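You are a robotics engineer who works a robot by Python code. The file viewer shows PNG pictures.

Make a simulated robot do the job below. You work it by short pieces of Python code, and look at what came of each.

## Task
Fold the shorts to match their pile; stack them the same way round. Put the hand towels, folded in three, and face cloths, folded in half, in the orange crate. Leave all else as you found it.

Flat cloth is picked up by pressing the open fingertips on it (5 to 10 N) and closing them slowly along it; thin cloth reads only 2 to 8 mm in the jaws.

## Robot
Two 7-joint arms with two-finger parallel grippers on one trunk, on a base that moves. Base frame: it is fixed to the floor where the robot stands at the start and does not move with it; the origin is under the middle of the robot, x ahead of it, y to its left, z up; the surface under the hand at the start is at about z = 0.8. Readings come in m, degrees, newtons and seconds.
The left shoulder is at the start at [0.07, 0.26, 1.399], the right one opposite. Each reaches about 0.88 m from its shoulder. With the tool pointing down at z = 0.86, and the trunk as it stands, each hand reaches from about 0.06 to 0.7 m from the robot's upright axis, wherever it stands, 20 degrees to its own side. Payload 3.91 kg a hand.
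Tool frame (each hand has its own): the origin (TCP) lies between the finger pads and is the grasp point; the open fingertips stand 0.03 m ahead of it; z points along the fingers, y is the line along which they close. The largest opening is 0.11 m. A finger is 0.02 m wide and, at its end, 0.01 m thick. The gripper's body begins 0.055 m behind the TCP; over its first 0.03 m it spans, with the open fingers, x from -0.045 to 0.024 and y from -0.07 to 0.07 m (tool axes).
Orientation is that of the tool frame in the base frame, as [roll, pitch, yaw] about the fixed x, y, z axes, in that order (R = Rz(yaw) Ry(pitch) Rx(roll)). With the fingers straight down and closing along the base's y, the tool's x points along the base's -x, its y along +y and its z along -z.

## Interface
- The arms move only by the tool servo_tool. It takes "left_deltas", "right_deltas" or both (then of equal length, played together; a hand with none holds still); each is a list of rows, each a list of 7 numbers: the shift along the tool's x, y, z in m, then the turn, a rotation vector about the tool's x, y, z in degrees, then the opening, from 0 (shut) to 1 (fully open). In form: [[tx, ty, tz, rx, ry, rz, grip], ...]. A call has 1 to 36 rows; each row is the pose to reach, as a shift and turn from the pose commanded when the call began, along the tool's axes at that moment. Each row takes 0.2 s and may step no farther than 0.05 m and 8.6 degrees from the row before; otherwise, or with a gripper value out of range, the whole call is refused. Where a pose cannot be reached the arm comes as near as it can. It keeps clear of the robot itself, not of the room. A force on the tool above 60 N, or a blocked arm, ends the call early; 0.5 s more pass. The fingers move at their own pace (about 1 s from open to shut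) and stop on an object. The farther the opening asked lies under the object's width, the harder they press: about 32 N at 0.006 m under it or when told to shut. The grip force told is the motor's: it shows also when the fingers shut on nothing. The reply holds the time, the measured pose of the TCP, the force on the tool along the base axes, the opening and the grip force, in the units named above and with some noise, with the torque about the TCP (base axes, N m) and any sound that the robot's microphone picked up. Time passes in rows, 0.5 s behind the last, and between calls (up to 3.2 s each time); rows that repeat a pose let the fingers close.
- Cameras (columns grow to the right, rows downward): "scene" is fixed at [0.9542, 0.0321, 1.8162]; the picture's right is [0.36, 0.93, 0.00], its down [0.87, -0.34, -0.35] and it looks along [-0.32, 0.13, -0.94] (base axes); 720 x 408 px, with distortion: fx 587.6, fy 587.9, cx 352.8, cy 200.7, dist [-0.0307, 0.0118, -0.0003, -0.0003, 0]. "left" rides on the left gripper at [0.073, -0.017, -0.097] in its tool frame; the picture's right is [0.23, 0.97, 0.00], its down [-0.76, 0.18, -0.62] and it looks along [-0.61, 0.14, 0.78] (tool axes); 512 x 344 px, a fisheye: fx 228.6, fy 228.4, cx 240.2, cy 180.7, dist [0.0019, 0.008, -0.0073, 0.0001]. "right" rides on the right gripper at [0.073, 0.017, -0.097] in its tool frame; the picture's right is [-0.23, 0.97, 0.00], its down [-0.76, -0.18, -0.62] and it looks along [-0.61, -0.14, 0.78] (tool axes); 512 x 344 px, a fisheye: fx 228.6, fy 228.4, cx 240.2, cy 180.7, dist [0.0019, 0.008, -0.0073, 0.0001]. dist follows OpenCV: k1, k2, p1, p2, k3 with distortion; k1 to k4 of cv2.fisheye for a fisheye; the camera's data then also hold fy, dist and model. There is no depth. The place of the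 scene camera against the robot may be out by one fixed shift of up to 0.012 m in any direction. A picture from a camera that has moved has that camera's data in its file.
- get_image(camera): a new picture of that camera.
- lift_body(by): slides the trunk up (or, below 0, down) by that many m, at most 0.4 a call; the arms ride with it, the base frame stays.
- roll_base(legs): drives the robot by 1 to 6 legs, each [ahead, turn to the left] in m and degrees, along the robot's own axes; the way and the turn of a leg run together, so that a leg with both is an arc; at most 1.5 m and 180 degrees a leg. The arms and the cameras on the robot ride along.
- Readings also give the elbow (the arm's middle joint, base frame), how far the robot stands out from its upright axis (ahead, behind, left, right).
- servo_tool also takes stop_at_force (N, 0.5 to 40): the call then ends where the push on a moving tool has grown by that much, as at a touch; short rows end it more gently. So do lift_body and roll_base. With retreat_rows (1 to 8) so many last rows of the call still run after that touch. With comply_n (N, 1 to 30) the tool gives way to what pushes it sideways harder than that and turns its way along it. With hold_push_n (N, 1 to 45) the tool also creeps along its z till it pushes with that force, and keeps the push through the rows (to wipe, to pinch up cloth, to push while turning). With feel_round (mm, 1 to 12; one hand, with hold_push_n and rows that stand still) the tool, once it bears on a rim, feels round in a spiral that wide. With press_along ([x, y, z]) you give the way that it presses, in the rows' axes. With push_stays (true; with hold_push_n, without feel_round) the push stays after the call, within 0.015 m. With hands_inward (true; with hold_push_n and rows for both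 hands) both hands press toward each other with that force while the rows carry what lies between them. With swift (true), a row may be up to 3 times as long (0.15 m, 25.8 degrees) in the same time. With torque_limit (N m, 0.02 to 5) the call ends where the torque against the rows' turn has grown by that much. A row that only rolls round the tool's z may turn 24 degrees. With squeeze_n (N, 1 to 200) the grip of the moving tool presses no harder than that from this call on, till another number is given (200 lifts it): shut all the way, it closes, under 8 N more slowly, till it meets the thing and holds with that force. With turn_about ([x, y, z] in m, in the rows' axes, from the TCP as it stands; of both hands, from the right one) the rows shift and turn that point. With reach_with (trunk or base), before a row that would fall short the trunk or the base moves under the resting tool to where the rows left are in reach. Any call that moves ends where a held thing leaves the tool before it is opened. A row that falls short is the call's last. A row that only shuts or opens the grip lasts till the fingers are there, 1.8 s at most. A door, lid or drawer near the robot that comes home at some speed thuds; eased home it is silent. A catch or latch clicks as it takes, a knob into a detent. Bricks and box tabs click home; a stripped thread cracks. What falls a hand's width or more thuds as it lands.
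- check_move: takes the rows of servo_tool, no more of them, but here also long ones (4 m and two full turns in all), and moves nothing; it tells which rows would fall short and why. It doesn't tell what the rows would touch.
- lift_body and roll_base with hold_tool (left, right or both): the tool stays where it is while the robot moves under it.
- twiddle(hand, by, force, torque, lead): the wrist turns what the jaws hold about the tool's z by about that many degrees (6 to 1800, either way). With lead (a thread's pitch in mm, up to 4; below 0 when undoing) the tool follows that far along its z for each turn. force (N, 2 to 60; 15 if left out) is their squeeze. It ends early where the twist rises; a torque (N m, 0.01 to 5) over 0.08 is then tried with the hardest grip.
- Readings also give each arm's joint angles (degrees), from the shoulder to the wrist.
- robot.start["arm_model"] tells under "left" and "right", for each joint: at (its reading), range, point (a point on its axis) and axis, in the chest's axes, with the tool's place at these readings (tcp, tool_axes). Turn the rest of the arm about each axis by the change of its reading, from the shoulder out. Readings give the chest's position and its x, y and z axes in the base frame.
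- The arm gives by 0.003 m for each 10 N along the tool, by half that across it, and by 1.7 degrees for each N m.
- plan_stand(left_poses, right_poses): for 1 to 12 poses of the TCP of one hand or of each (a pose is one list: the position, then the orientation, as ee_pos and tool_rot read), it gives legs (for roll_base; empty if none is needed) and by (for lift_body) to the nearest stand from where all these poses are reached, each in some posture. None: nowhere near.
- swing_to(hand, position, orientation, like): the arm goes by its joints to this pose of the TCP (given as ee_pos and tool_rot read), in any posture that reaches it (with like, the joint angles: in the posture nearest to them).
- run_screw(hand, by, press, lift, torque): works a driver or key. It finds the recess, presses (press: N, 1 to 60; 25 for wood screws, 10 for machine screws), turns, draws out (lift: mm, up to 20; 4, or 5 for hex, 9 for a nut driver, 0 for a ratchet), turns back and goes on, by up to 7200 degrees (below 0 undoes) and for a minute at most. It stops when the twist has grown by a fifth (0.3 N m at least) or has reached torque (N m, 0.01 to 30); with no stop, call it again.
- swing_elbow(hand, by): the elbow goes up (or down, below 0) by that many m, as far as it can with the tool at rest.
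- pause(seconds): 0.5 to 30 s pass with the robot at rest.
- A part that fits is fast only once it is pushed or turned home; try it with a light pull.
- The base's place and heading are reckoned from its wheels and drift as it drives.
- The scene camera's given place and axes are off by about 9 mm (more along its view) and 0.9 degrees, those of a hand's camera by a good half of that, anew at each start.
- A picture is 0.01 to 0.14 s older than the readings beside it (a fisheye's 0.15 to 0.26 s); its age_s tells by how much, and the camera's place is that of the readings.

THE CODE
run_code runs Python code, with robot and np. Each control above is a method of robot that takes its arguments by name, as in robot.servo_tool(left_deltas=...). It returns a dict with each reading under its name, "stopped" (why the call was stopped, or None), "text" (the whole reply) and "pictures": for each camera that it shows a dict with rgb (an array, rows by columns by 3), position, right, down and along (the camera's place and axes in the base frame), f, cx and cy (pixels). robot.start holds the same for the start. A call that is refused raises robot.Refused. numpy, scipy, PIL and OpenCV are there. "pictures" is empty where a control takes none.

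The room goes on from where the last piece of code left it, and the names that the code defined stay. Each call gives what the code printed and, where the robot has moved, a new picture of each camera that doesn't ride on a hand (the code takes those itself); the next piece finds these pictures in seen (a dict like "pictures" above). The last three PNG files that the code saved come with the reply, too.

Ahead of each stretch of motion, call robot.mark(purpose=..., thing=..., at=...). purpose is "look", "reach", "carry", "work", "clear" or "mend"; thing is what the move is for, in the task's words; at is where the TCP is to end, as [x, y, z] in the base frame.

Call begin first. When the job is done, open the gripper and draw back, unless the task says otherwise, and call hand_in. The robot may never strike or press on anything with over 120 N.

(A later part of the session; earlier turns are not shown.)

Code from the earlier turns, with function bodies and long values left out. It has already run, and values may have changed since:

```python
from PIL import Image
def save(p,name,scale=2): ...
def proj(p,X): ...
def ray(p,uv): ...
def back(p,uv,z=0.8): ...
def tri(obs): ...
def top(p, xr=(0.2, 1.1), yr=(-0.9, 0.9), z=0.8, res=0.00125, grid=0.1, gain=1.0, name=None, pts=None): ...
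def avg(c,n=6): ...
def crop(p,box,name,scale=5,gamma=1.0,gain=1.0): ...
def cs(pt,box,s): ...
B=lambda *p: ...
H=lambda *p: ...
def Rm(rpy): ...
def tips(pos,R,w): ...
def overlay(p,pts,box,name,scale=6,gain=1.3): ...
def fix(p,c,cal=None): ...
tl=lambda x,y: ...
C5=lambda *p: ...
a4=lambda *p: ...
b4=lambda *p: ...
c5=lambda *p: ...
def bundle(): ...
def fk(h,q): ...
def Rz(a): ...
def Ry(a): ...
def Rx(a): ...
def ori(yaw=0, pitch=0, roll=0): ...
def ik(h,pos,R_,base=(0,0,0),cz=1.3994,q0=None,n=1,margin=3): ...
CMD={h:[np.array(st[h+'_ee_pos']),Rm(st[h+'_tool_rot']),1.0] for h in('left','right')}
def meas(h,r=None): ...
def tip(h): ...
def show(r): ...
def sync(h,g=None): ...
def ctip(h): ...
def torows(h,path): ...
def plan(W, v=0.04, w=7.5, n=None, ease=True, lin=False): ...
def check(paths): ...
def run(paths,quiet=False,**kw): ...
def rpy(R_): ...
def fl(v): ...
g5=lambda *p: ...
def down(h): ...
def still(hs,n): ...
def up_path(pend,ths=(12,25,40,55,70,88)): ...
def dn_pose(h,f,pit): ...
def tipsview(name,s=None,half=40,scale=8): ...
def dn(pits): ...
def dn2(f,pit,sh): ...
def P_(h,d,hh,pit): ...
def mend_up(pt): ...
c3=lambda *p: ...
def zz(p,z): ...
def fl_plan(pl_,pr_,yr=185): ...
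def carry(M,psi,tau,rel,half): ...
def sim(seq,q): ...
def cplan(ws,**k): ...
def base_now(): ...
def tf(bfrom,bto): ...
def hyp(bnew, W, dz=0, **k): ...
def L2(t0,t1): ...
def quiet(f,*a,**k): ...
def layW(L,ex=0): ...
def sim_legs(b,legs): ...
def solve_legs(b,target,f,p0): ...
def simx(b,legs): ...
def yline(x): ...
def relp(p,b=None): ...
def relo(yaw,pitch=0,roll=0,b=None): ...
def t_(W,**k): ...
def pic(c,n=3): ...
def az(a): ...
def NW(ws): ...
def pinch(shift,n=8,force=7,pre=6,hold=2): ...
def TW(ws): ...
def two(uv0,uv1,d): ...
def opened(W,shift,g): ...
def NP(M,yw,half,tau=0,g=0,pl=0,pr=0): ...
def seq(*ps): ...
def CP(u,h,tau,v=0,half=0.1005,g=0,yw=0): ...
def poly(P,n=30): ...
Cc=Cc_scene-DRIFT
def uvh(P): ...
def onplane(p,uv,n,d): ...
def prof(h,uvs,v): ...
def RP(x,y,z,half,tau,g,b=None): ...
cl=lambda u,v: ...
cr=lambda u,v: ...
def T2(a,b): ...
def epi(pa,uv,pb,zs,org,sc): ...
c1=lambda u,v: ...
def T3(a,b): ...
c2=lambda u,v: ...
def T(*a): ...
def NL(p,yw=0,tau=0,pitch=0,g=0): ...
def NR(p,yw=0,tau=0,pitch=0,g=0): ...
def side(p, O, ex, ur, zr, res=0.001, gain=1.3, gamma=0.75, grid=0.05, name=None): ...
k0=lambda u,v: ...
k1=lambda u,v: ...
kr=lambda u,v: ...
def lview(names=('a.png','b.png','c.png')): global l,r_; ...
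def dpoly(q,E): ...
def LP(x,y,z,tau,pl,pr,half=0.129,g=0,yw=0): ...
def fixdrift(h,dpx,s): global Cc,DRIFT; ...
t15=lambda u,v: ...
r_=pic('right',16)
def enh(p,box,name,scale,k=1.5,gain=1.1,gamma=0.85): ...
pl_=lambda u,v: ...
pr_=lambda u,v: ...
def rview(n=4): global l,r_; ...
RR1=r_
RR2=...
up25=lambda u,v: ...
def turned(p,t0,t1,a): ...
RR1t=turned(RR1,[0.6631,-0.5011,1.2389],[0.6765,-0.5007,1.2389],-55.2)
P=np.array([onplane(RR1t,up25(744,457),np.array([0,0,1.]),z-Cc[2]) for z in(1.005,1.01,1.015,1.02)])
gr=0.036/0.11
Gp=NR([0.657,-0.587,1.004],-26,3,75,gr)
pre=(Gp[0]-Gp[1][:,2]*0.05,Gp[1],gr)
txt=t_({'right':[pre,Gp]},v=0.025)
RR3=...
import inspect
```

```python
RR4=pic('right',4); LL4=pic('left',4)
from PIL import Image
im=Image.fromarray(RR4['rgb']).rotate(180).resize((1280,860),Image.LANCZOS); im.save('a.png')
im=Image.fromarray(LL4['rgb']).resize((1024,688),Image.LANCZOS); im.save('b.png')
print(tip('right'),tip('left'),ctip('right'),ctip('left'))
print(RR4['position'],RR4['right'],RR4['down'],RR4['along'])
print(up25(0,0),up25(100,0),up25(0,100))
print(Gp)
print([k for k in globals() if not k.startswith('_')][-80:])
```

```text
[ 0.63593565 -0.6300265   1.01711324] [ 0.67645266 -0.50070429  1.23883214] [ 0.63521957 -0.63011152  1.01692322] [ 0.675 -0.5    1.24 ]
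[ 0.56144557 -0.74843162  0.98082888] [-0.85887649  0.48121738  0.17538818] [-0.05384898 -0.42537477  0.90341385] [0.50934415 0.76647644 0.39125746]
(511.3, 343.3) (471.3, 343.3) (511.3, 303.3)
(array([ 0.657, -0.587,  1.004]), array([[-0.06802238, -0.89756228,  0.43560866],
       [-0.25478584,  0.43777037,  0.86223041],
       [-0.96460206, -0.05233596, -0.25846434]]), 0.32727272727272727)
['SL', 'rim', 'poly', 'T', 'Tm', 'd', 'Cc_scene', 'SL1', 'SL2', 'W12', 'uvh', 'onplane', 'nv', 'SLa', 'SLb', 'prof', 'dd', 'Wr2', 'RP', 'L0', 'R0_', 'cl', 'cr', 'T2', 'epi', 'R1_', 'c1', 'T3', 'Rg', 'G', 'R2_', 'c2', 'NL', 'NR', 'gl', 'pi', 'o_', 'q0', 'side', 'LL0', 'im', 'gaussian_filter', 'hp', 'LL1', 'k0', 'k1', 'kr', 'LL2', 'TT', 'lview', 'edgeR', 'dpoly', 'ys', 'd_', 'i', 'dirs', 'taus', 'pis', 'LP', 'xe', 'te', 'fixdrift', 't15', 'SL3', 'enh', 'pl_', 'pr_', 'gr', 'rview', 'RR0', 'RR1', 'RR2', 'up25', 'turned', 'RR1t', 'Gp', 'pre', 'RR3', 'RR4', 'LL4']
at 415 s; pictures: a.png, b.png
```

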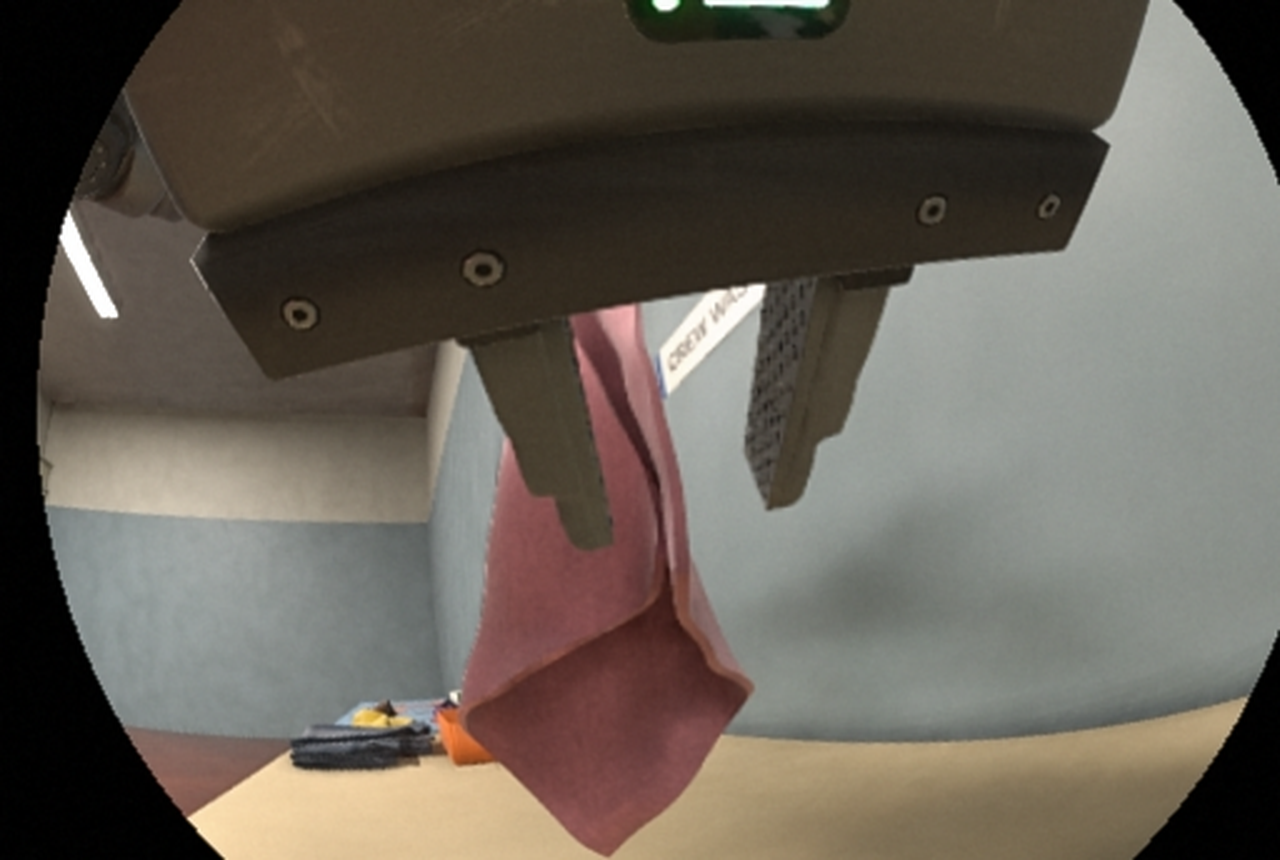

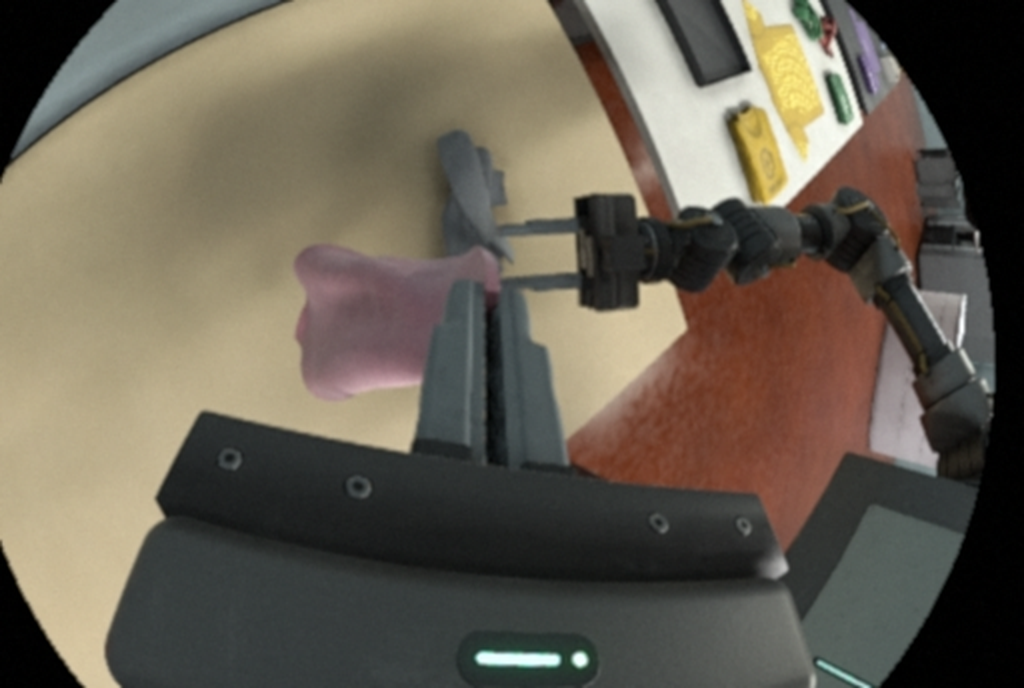

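```python
def upimg(p,box,name,s=5):
    im=Image.fromarray(p['rgb']).rotate(180)
    x0,y0,x1,y1=[int(b/2.5) for b in box]
    a=np.asarray(im.crop((x0,y0,x1,y1)).resize(((x1-x0)*s,(y1-y0)*s),Image.LANCZOS)).astype(float)/255
    a=np.clip(a**0.75*1.15,0,1)
    Image.fromarray((a*255).astype(np.uint8)).save(name)
upimg(RR2,(450,250,850,750),'a.png',5)
upimg(RR4,(450,350,850,860),'b.png',5)
upimg(RR1,(400,200,900,750),'c.png',4)
for p in (RR1,RR2,RR4): print(p['position'])
```

```text
[ 0.63073355 -0.83205664  0.96584176]
[ 0.63073361 -0.83205656  0.96584165]
[ 0.56144557 -0.74843162  0.98082888]
at 415 s; pictures: a.png, b.png, c.png
```

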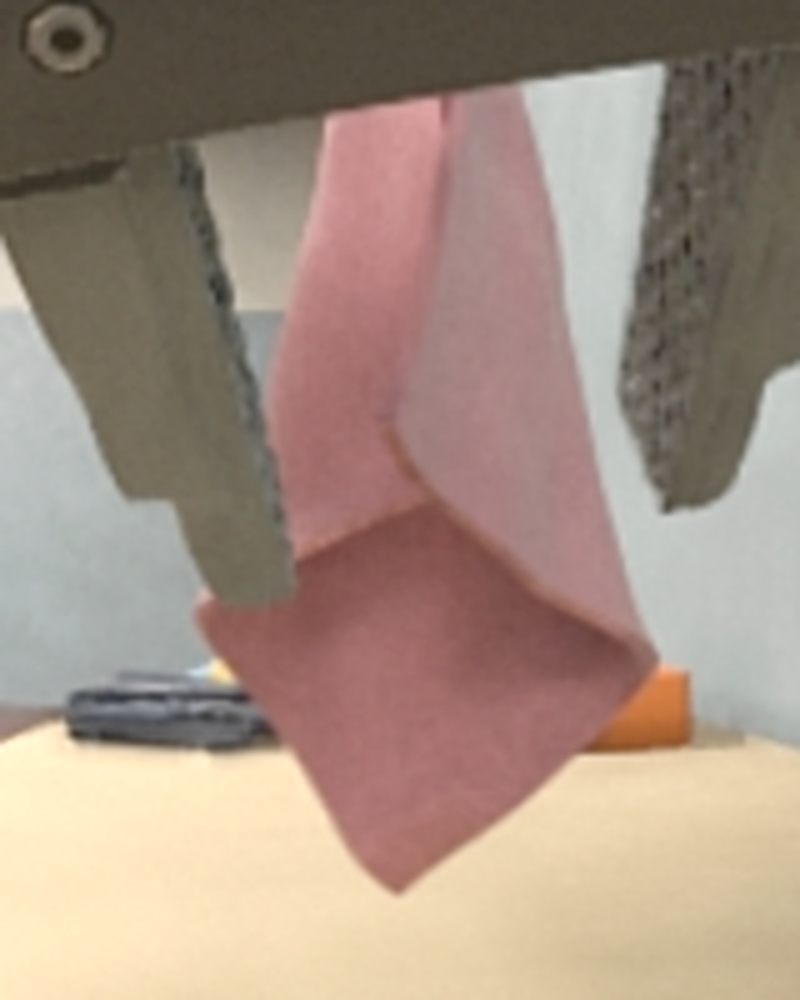

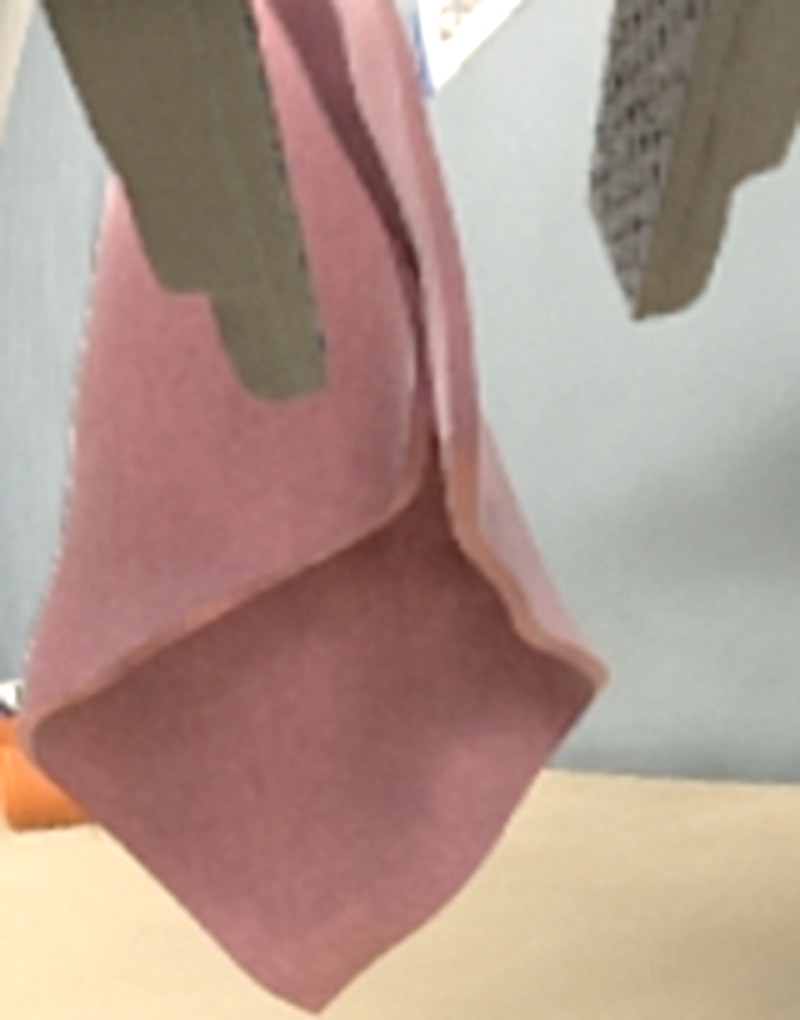

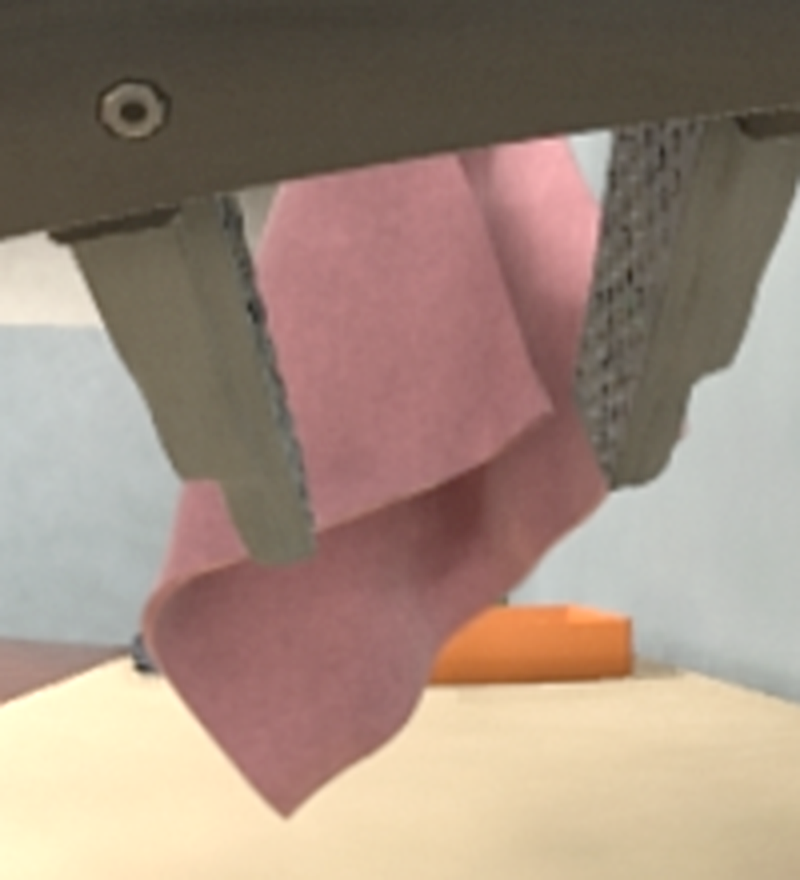

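```python
print(T((RR1t,up25(745,456)),(RR4,up25(660,580))))
print(T((RR1t,up25(745,456)),(RR4,up25(657,590))))
Pq=T((RR1t,up25(745,456)),(RR4,up25(660,580)))[0]
Pe=np.array([0.6466,-0.6018,1.0005])
for P in (Pq,Pe):
    print(Gp[1].T@(P-Gp[0]))
# left-most fold of the other flap
print(T((RR2,up25(548,555)),(RR4,up25(463,715))), T((RR2,up25(778,583)),(RR4,up25(753,688))), T((RR2,up25(648,697)),(RR4,up25(608,855))))
```

```text
(array([ 0.6638, -0.5594,  1.0088]), [[-0.2, -3.5], [1.4, 4.6]])
(array([ 0.6608, -0.5607,  1.0066]), [[-0.3, -4.8], [2.0, 6.3]])
[-0.01212473  0.00572783  0.02551907]
[ 0.00785437  0.00303882 -0.01638671]
(array([ 0.5971, -0.4815,  0.9597]), [[0.2, -0.7], [-0.1, 0.9]]) (array([ 0.7316, -0.5098,  0.9468]), [[-0.2, 1.8], [-0.1, -2.1]]) (array([ 0.6601, -0.4558,  0.8669]), [[-0.3, 0.8], [0.1, -1.0]])
at 415 s; pictures: none, as the robot has not moved
```

```python
import dis
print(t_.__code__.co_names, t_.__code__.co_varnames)
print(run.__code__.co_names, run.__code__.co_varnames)
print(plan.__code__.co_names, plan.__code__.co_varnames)
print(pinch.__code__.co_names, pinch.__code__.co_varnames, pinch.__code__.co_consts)
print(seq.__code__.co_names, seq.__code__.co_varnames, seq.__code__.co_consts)
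P=t_({'right':[Gp]},v=0.02)
print(type(P), {k:len(v) for k,v in P.items()} if isinstance(P,dict) else P)
```

```text
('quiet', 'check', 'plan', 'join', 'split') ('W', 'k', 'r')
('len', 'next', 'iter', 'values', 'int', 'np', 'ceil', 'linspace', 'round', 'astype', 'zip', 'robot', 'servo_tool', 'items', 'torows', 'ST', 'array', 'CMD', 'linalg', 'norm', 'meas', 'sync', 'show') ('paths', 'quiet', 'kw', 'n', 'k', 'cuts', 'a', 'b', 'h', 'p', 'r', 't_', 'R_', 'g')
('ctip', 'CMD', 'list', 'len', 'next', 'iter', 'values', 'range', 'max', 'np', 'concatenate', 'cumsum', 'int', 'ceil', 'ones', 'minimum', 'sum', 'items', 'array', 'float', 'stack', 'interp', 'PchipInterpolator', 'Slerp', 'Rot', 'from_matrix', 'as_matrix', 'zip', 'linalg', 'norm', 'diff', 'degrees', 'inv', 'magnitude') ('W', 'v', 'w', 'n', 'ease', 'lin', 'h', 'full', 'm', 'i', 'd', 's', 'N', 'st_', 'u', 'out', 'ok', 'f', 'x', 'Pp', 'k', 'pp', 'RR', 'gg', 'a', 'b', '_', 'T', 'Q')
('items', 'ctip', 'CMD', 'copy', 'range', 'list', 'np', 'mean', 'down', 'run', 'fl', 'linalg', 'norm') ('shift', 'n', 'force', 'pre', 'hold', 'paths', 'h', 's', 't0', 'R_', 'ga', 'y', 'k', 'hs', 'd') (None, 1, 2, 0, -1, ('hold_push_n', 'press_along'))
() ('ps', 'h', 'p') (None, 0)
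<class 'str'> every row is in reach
at 415 s; pictures: scene
```

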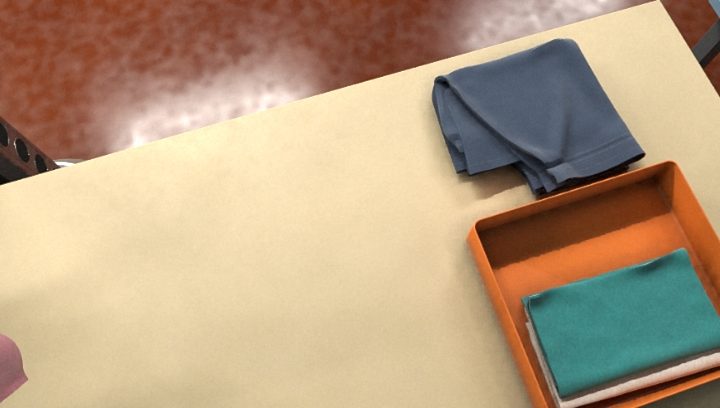

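```python
P=plan({'right':[Gp]},v=0.018)
last=P['right'][-1]
print(len(P['right']), last)
P['right']=list(P['right'])+[(last[0],last[1],0.0)]*4
r=run(P)
RR5=pic('right',3)
Image.fromarray(RR5['rgb']).rotate(180).resize((1280,860),Image.LANCZOS).save('a.png')
```

```text
5 (array([ 0.657, -0.587,  1.004]), array([[-0.06802238, -0.89756228,  0.43560866],
       [-0.25478584,  0.43777037,  0.86223041],
       [-0.96460206, -0.05233596, -0.25846434]]), np.float64(0.32727272727272727))
t=417.9 stopped: None base [0.1399, -0.6559, -2.3] chest z 1.3994
  left tip [ 0.6765 -0.5008  1.2388] rot [156.3, -32.5, -31.6] F [-0.1, -0.4, -0.2] w 0.0035 gf 8.0 q [117.5, 50.7, -116.7, 118.0, -37.3, 12.3, -52.5] el [0.472, -0.135, 1.508]
  right tip [ 0.6574 -0.587   1.0036] rot [-169.4, 74.7, -105.5] F [0.3, -1.2, 0.1] w 0.0029 gf 32.1 q [45.8, 23.8, -90.7, 94.6, 5.9, -8.6, 46.6] el [0.454, -1.055, 1.149]
  > right joints allow a turn about the tool's z of: [170.0, -240.0]
at 418 s; pictures: scene, a.png
```

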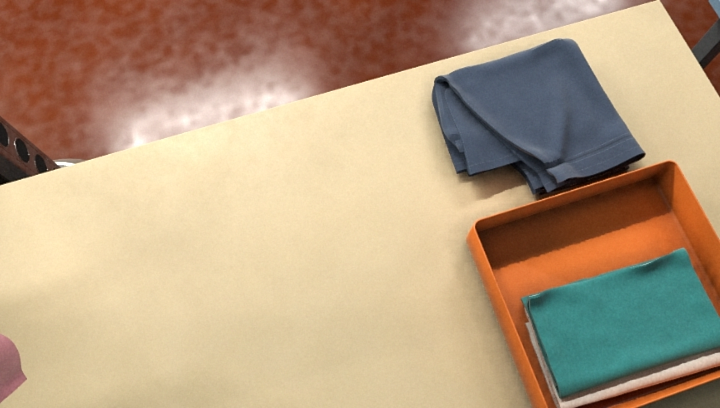

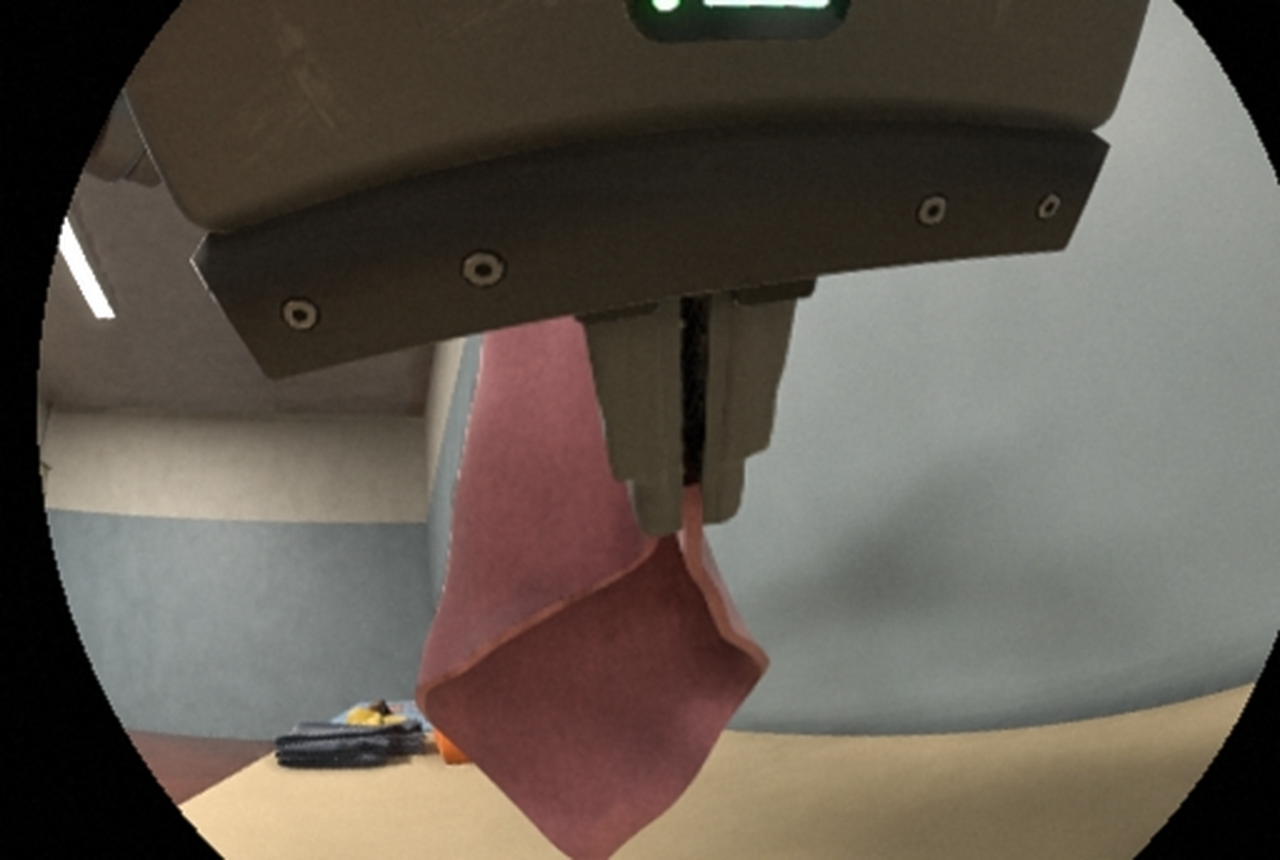

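```python
RL=CMD['left'][1]; RRr=CMD['right'][1]
d=tip('right')-tip('left'); print(np.linalg.norm(d)); d/=np.linalg.norm(d)
print('edge in left tool',RL.T@d,' in right tool',RRr.T@(-d))
def clear(p):
    t,R,g=p
    pts=[[x,y,z] for x in(-0.045,0.024) for y in(-0.07,0.07) for z in(-0.085,-0.115)]+[[0.09,y,-0.127] for y in(-0.04,0.04)]
    body=min((t+R@np.array(q))[2] for q in pts)
    w=g*0.11/2+0.01
    fin=min((t+R@np.array([x,y,0]))[2] for x in(-0.01,0.01) for y in(-w,w))
    return round(body-0.8,3),round(fin-0.8,3)
for pi_ in(-45,-35,-25):
  for ta in (-20,-30,-40):
    p=NL([0.5,-0.33,0.82],-180,ta,pi_,0); print(pi_,ta,clear(p),np.round(p[1][:,2],2), np.round(p[1].T@np.array([0,-1,0]),2))
for ta in (20,30,40):
    p=NR([0.5,-0.58,0.82],0,ta,10,0); print(ta,clear(p),np.round(p[1][:,2],2))
```

```text
0.25121991613891786
edge in left tool [-0.40795486 -0.04199092  0.91203596]  in right tool [-0.99568046  0.03313851  0.08673096]
-45 -20 (np.float64(0.023), np.float64(0.01)) [ 0.24 -0.71 -0.66] [0.71 0.   0.71]
-45 -30 (np.float64(0.009), np.float64(0.009)) [ 0.35 -0.71 -0.61] [0.71 0.   0.71]
-45 -40 (np.float64(-0.003), np.float64(0.008)) [ 0.45 -0.71 -0.54] [0.71 0.   0.71]
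-35 -20 (np.float64(0.037), np.float64(0.011)) [ 0.28 -0.57 -0.77] [0.82 0.   0.57]
-35 -30 (np.float64(0.023), np.float64(0.01)) [ 0.41 -0.57 -0.71] [0.82 0.   0.57]
-35 -40 (np.float64(0.009), np.float64(0.009)) [ 0.53 -0.57 -0.63] [0.82 0.   0.57]
-25 -20 (np.float64(0.051), np.float64(0.013)) [ 0.31 -0.42 -0.85] [0.91 0.   0.42]
-25 -30 (np.float64(0.035), np.float64(0.011)) [ 0.45 -0.42 -0.78] [0.91 0.   0.42]
-25 -40 (np.float64(0.019), np.float64(0.01)) [ 0.58 -0.42 -0.69] [0.91 0.   0.42]
20 (np.float64(0.071), np.float64(0.015)) [ 0.34  0.17 -0.93]
30 (np.float64(0.054), np.float64(0.013)) [ 0.49  0.17 -0.85]
40 (np.float64(0.036), np.float64(0.012)) [ 0.63  0.17 -0.75]
at 418 s; pictures: none, as the robot has not moved
```

```python
YC=-0.44; HF=0.127
def FP(x,z,tau,pl=-40,pr=10,half=None,yc=None,g=0,yw=0):
    half=HF if half is None else half; yc=YC if yc is None else yc
    e=np.array([-np.sin(np.radians(yw)),np.cos(np.radians(yw)),0])
    M=np.array([x,yc,z])
    return {'left':NL(M+half*e,-180+yw,-tau,pl,g),'right':NR(M-half*e,yw,tau,pr,g)}
mid={'left':NL([0.72,-0.41,1.21],-160,-5,-40,0),'right':NR([0.71,-0.595,1.065],-12,17,45,0)}
S1=FP(0.79,1.135,32,pl=-42)
print(t_(seq(mid,S1)))
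lay=[FP(0.825,1.09,35),FP(0.77,1.055,35),FP(0.69,1.01,33),FP(0.58,0.915,30,pl=-38),FP(0.49,0.84,30,pl=-35),FP(0.455,0.82,30,pl=-35)]
print(t_(seq(mid,S1,*lay)))
```

```text
every row is in reach
every row is in reach
at 418 s; pictures: scene
```

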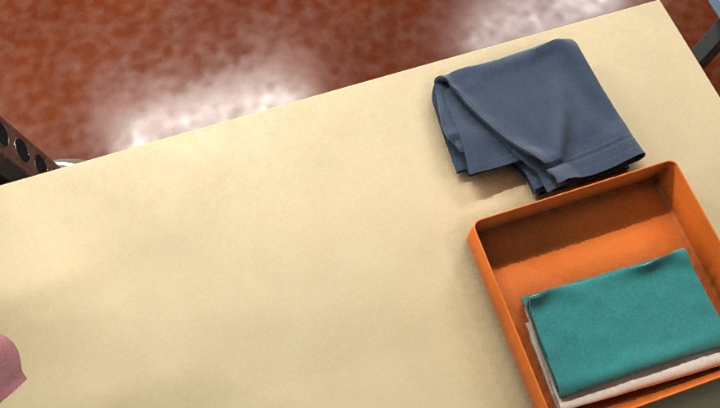

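```python
robot.mark(purpose='work',thing='face cloth (pink)',at=[0.79,-0.567,1.16])
r=run(plan(seq(mid,S1),v=0.035))
LL5=pic('left',3); RR6=pic('right',3)
Image.fromarray(LL5['rgb']).resize((1024,688),Image.LANCZOS).save('a.png')
Image.fromarray(RR6['rgb']).resize((1024,688),Image.LANCZOS).save('b.png')
```

```text
t=420.8 stopped: None base [0.1399, -0.6559, -2.3] chest z 1.4004
  left tip [ 0.7909 -0.3147  1.1338] rot [-139.6, -34.5, -116.0] F [-0.4, -3.9, 0.7] w 0.0034 gf 7.6 q [99.8, 60.8, -124.5, 85.0, -15.7, 29.9, -149.8] el [0.442, -0.091, 1.418]
  right tip [ 0.7904 -0.5652  1.1353] rot [-147.8, 8.7, -84.7] F [0.2, 2.7, 0.1] w 0.0029 gf 32.7 q [92.9, -9.6, -97.5, 68.4, -64.8, -22.1, 70.2] el [0.574, -0.842, 1.415]
  > left joints allow a turn about the tool's z of: [30.0, -350.0]
  > right joints allow a turn about the tool's z of: [150.0, -170.0]
at 421 s; pictures: scene, a.png, b.png
```

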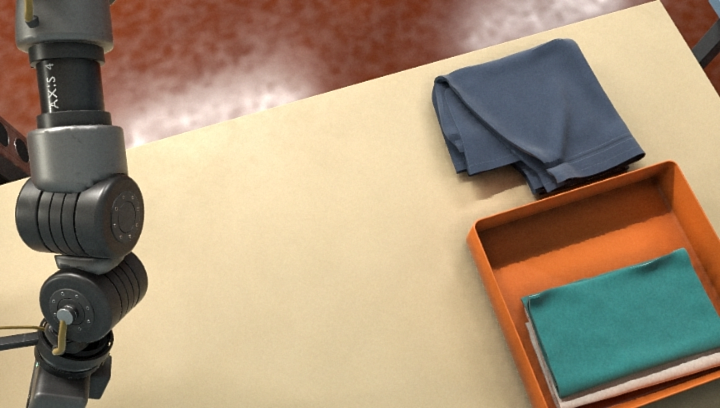

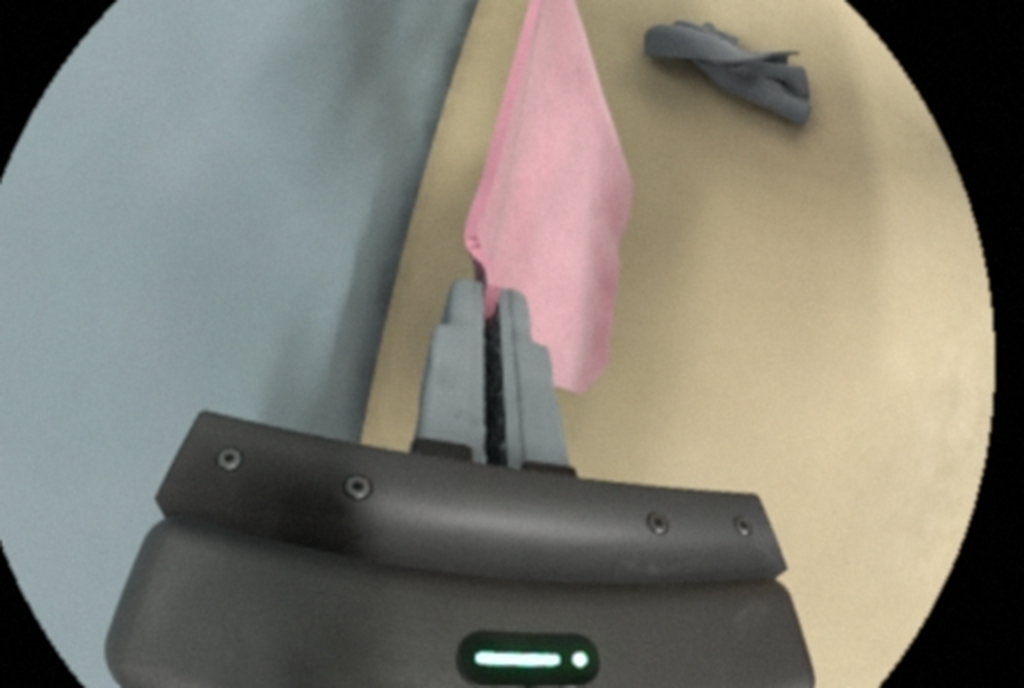

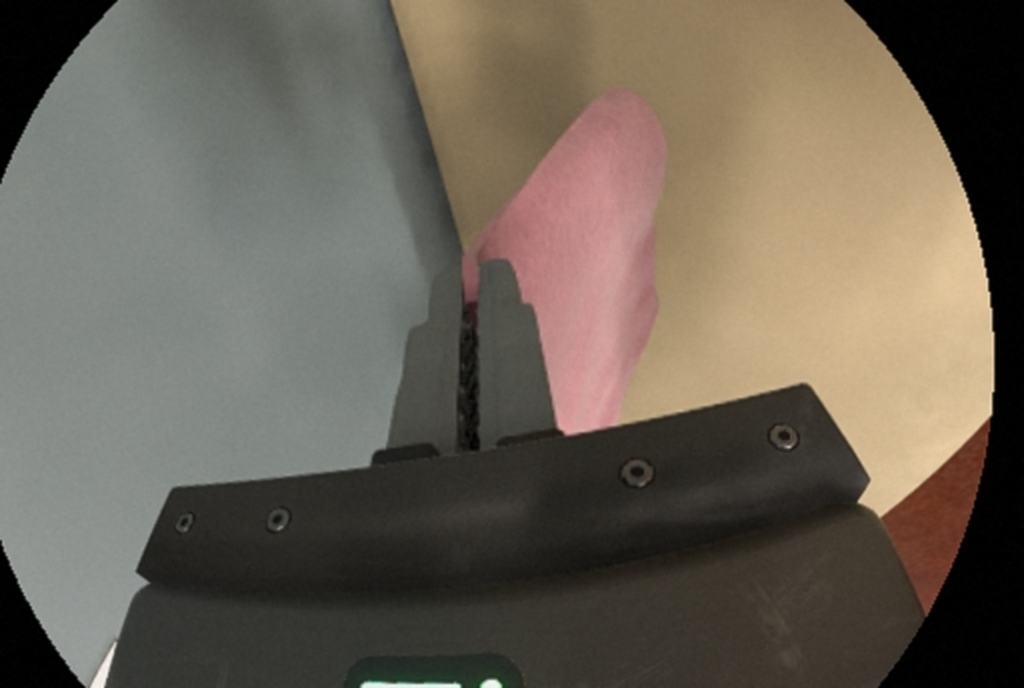

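```python
enh(LL5,(200,0,350,215),'a.png',5)
enh(RR6,(210,25,360,235),'b.png',5)
for nm,p,uv in (('L',LL5,(316,92)),('L',LL5,(294,196)),('R',RR6,(310,44)),('R',RR6,(329,152))):
    print(nm,uv,back(p,[uv],0.87))
for P_ in ([0.79,-0.575,0.87],[0.79,-0.30,0.87],[0.79,-0.575,1.0],[0.79,-0.30,1.0]):
    print(P_,proj(LL5,np.array([P_])),proj(RR6,np.array([P_])))
```

```text
L (316, 92) [[ 0.78137451 -0.50746937  0.87      ]]
L (294, 196) [[ 0.79982224 -0.3027965   0.87      ]]
R (310, 44) [[ 0.8173256  -0.54540034  0.87      ]]
R (329, 152) [[ 0.78775005 -0.31972547  0.87      ]]
[0.79, -0.575, 0.87] [[313.41396352  64.32862995]] [[325.76517796  26.66591771]]
[0.79, -0.3, 0.87] [[299.1364761  198.36759194]] [[327.61453903 158.43664716]]
[0.79, -0.575, 1.0] [[302.56510386  19.83957667]] [[301.4495296   54.14370268]]
[0.79, -0.3, 1.0] [[283.68111374 191.62294248]] [[309.06556572 206.78796993]]
at 421 s; pictures: a.png, b.png
```

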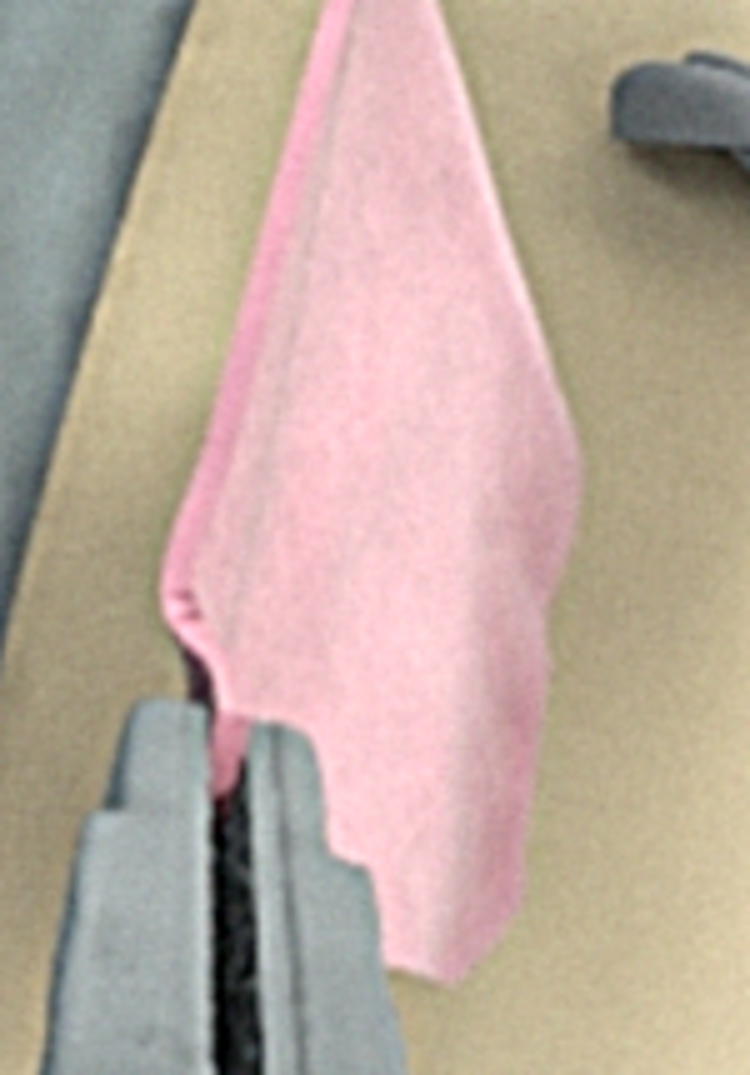

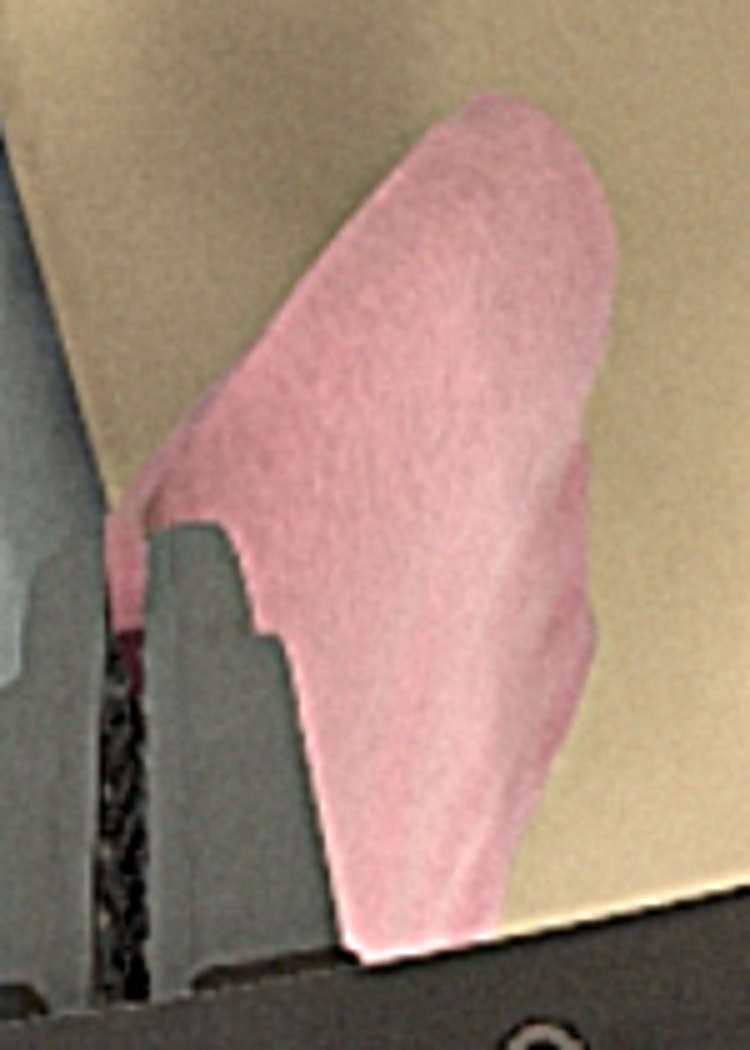

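```python
HF=0.1235
lay=[FP(0.82,1.092,35),FP(0.77,1.056,35),FP(0.69,1.01,33),FP(0.585,0.915,31,pl=-38),FP(0.515,0.852,30,pl=-35),FP(0.475,0.828,30,pl=-35)]
robot.mark(purpose='work',thing='face cloth (pink)',at=[0.46,-0.567,0.853])
r=run(plan(seq(*lay),v=0.03))
LL6=pic('left',3); RR7=pic('right',3); s=pic('scene',3)
Image.fromarray(LL6['rgb']).resize((1024,688),Image.LANCZOS).save('a.png')
Image.fromarray(RR7['rgb']).resize((1024,688),Image.LANCZOS).save('b.png')
top(LL6,(0.35,0.9),(-0.75,-0.15),z=0.802,res=0.0007,grid=0.05,name='c.png')
```

```text
t=425.4 stopped: None base [0.1399, -0.6559, -2.3] chest z 1.4005
  left tip [ 0.4762 -0.317   0.8273] rot [-144.9, -29.7, -109.3] F [-0.3, -2.0, 0.6] w 0.0034 gf 7.6 q [52.7, 61.9, -143.9, 98.1, 35.8, 0.7, -172.5] el [0.375, -0.081, 1.263]
  right tip [ 0.4747 -0.5629  0.8279] rot [-149.8, 8.6, -85.1] F [0.1, 0.7, 0.4] w 0.0029 gf 31.8 q [49.2, -11.8, -116.3, 86.8, -56.3, -69.1, 84.0] el [0.4729, -0.827, 1.152]
  > left joints allow a turn about the tool's z of: [0.0, -350.0]
  > right joints allow a turn about the tool's z of: [250.0, -40.0]
at 425 s; pictures: scene, a.png, b.png, c.png
```

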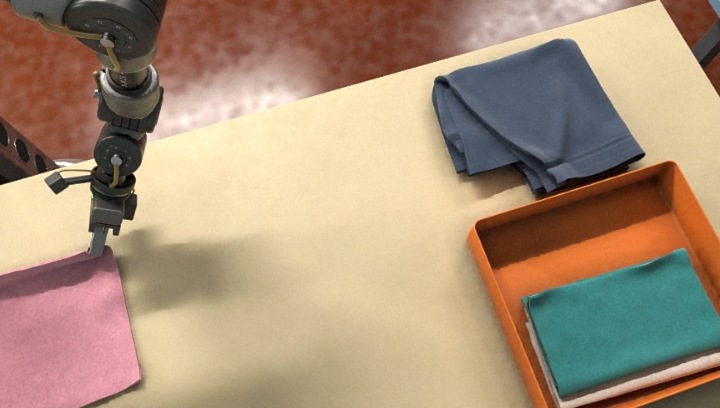

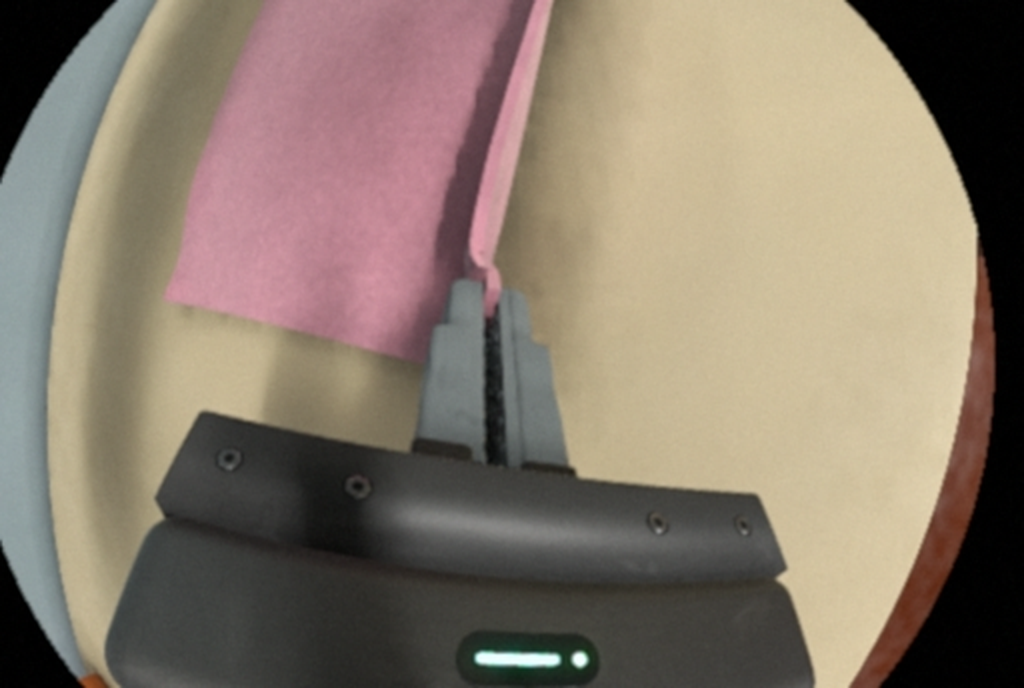

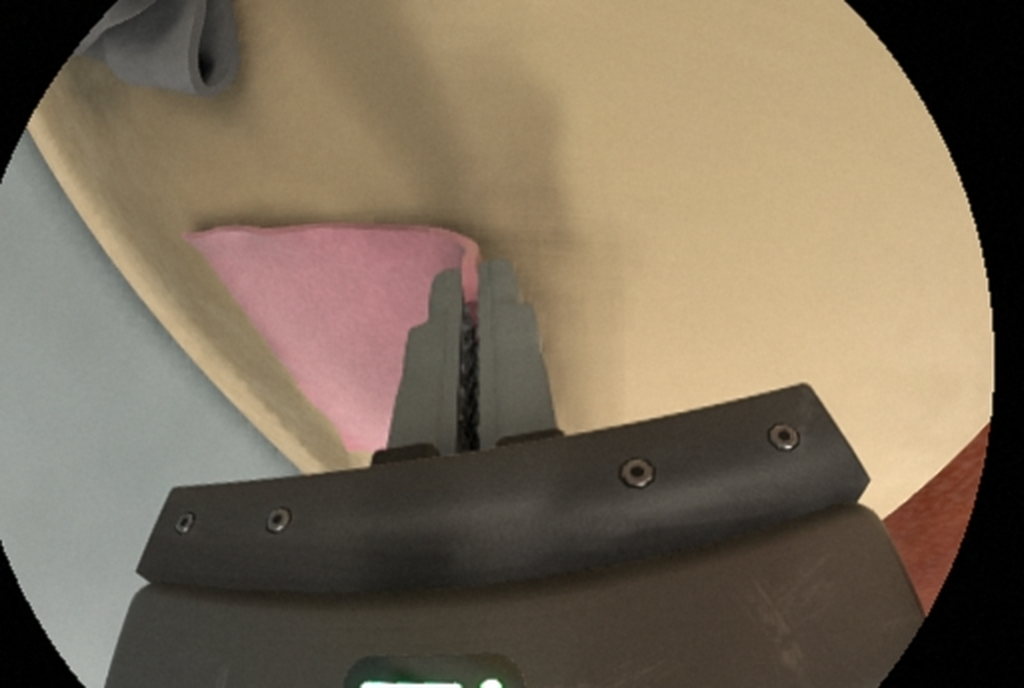

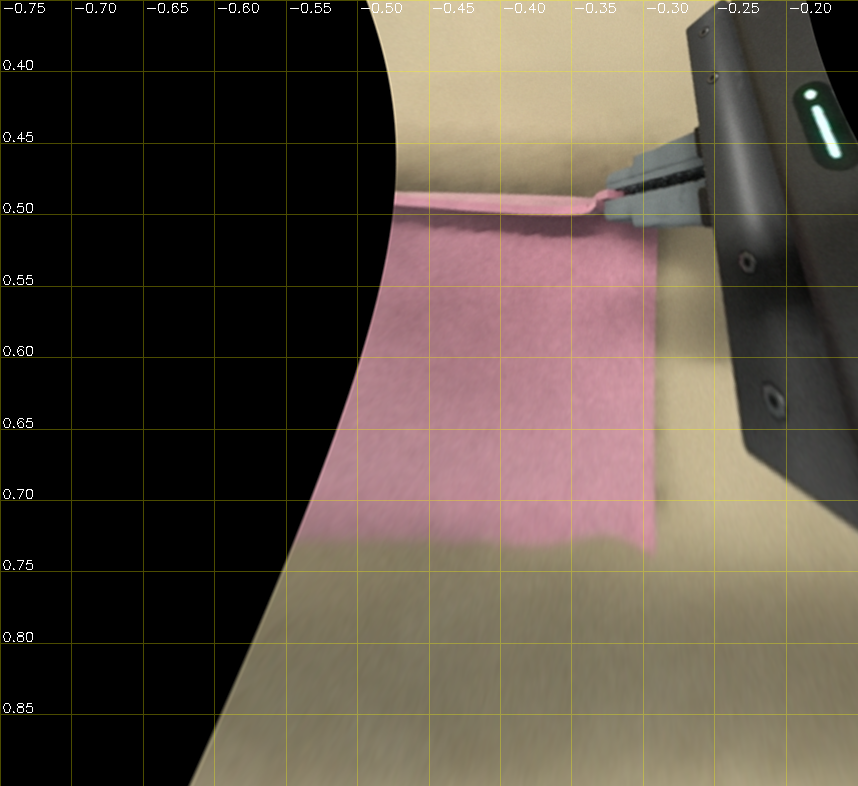

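```python
def MP(x,z,tau,g,yc=-0.43,half=0.10,yw=0,flip=True):
    e=np.array([-np.sin(np.radians(yw)),np.cos(np.radians(yw)),0]); M=np.array([x,yc,z])
    return {'left':NL(M+half*e,-180+yw,-tau,0,g) if flip else NL(M+half*e,yw,tau,0,g),'right':NR(M-half*e,yw,tau,0,g)}
go=0.05/0.11
e1=FP(0.452,0.818,32,pl=-34)
rel=[FP(0.447,0.820,32,pl=-34,g=0.15),FP(0.435,0.828,31,pl=-33,g=0.25,half=0.128),FP(0.425,0.86,25,pl=-25,g=0.35,half=0.13)]
print(clear(e1['left']),[clear(q['left']) for q in rel])
for flip in (True,False):
    hov=MP(0.55,0.92,5,go,flip=flip); dn=MP(0.585,0.805,0,go,flip=flip); up=MP(0.66,1.05,35,0,flip=flip)
    print(flip,t_(seq(e1,*rel,hov)))
    print(flip,t_(seq(e1,hov,dn,up)))
```

```text
(np.float64(0.019), np.float64(0.008)) [(np.float64(0.021), np.float64(0.006)), (np.float64(0.032), np.float64(0.011)), (np.float64(0.083), np.float64(0.044))]
True left hand would fall short: row 1, 2, 3, 4, 5 (row 1: joint 3, 7 at its end (1 is at the shoulder); short by 0.006 m and 1.0 degrees; a | right hand would fall short: row 7, 8, 9 (row 7: the arm would meet the robot's body; short by 0.042 m and 5.0 degrees; another posture
True left hand would fall short: row 2, 3 (row 2: joint 3, 7 at its end (1 is at the shoulder); short by 0.013 m and 2.0 degrees; another po | right hand would fall short: row 11, 12, 13, 14, 15, 16, 17, 18, 19, 20 (row 11: the arm would meet the robot's body; short by 0.019 m 
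False left hand would fall short: row 1, 2, 3, 4, 5, 6, 7, 8, 9, 10, 11, 12, 13, 14, 15, 16, 17, 18, 19, 20, 21, 22, 23, 24, 25, 26, 27, 28,  | right hand would fall short: row 15, 16, 17, 21, 22, 23, 24, 25, 26, 27, 28, 29 (row 15: the arm would meet the robot's body; short by 
False left hand would fall short: row 2, 3, 4, 5, 6, 7, 8, 9, 10, 11, 12, 13, 14, 15, 16, 17, 18, 19, 20, 21, 22, 23, 24, 25, 26, 27, 28, 29, | right hand would fall short: row 26, 27, 28, 29, 30, 31, 32, 33 (row 26: the arm would meet the robot's body; short by 0.006 m and 1.0
at 425 s; pictures: scene
```

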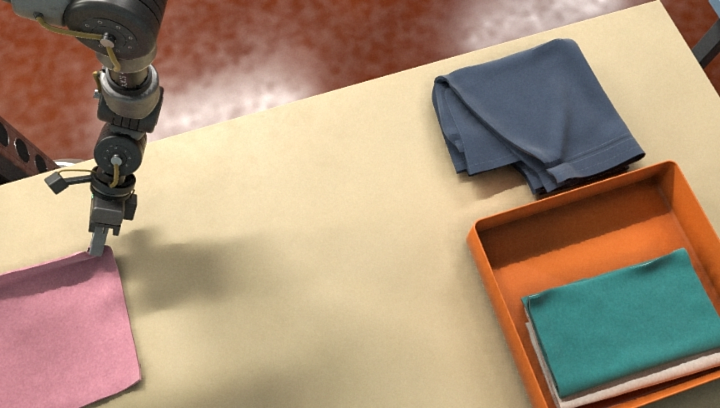

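```python
def P2(x,z,yl,tl,pl,tr,pr,g,half=0.1235,yc=-0.44,yr=0,xr=None):
    return {'left':NL([x,yc+half,z],yl,tl,pl,g),'right':NR([x if xr is None else xr,yc-half,z],yr,tr,pr,g)}
e1=P2(0.457,0.818,-168,-24,-36,27,10,0)
rel=[P2(0.452,0.820,-163,-20,-36,25,10,0.15),P2(0.442,0.828,-157,-15,-34,20,10,0.25),P2(0.445,0.86,-140,-5,-25,15,10,0.33,half=0.13)]
print(clear(e1['left']),[clear(q['left']) for q in rel])
print(t_(seq(e1,*rel),v=0.02))
m2={'left':NL([0.49,-0.31,0.905],-75,0,-10,go),'right':NR([0.49,-0.55,0.905],0,8,5,go)}
hov=MP(0.55,0.915,5,go,flip=False)
dn=MP(0.59,0.805,0,go,flip=False); up=MP(0.66,1.05,35,0,flip=False)
print(t_(seq(e1,*rel,m2,hov),w=8))
W=seq(e1,*rel,m2,hov,dn)
print(t_(W,w=8.4))
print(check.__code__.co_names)
```

```text
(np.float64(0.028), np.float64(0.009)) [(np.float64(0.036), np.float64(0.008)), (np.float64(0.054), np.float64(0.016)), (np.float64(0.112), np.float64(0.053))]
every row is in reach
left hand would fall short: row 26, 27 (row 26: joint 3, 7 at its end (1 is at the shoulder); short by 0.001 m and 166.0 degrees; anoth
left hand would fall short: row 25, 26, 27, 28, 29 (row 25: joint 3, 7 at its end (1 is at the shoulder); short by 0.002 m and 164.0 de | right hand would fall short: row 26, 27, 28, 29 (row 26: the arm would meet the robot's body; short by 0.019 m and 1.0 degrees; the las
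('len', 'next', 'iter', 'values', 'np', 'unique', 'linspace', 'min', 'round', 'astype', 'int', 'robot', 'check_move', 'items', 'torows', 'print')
at 425 s; pictures: scene
```

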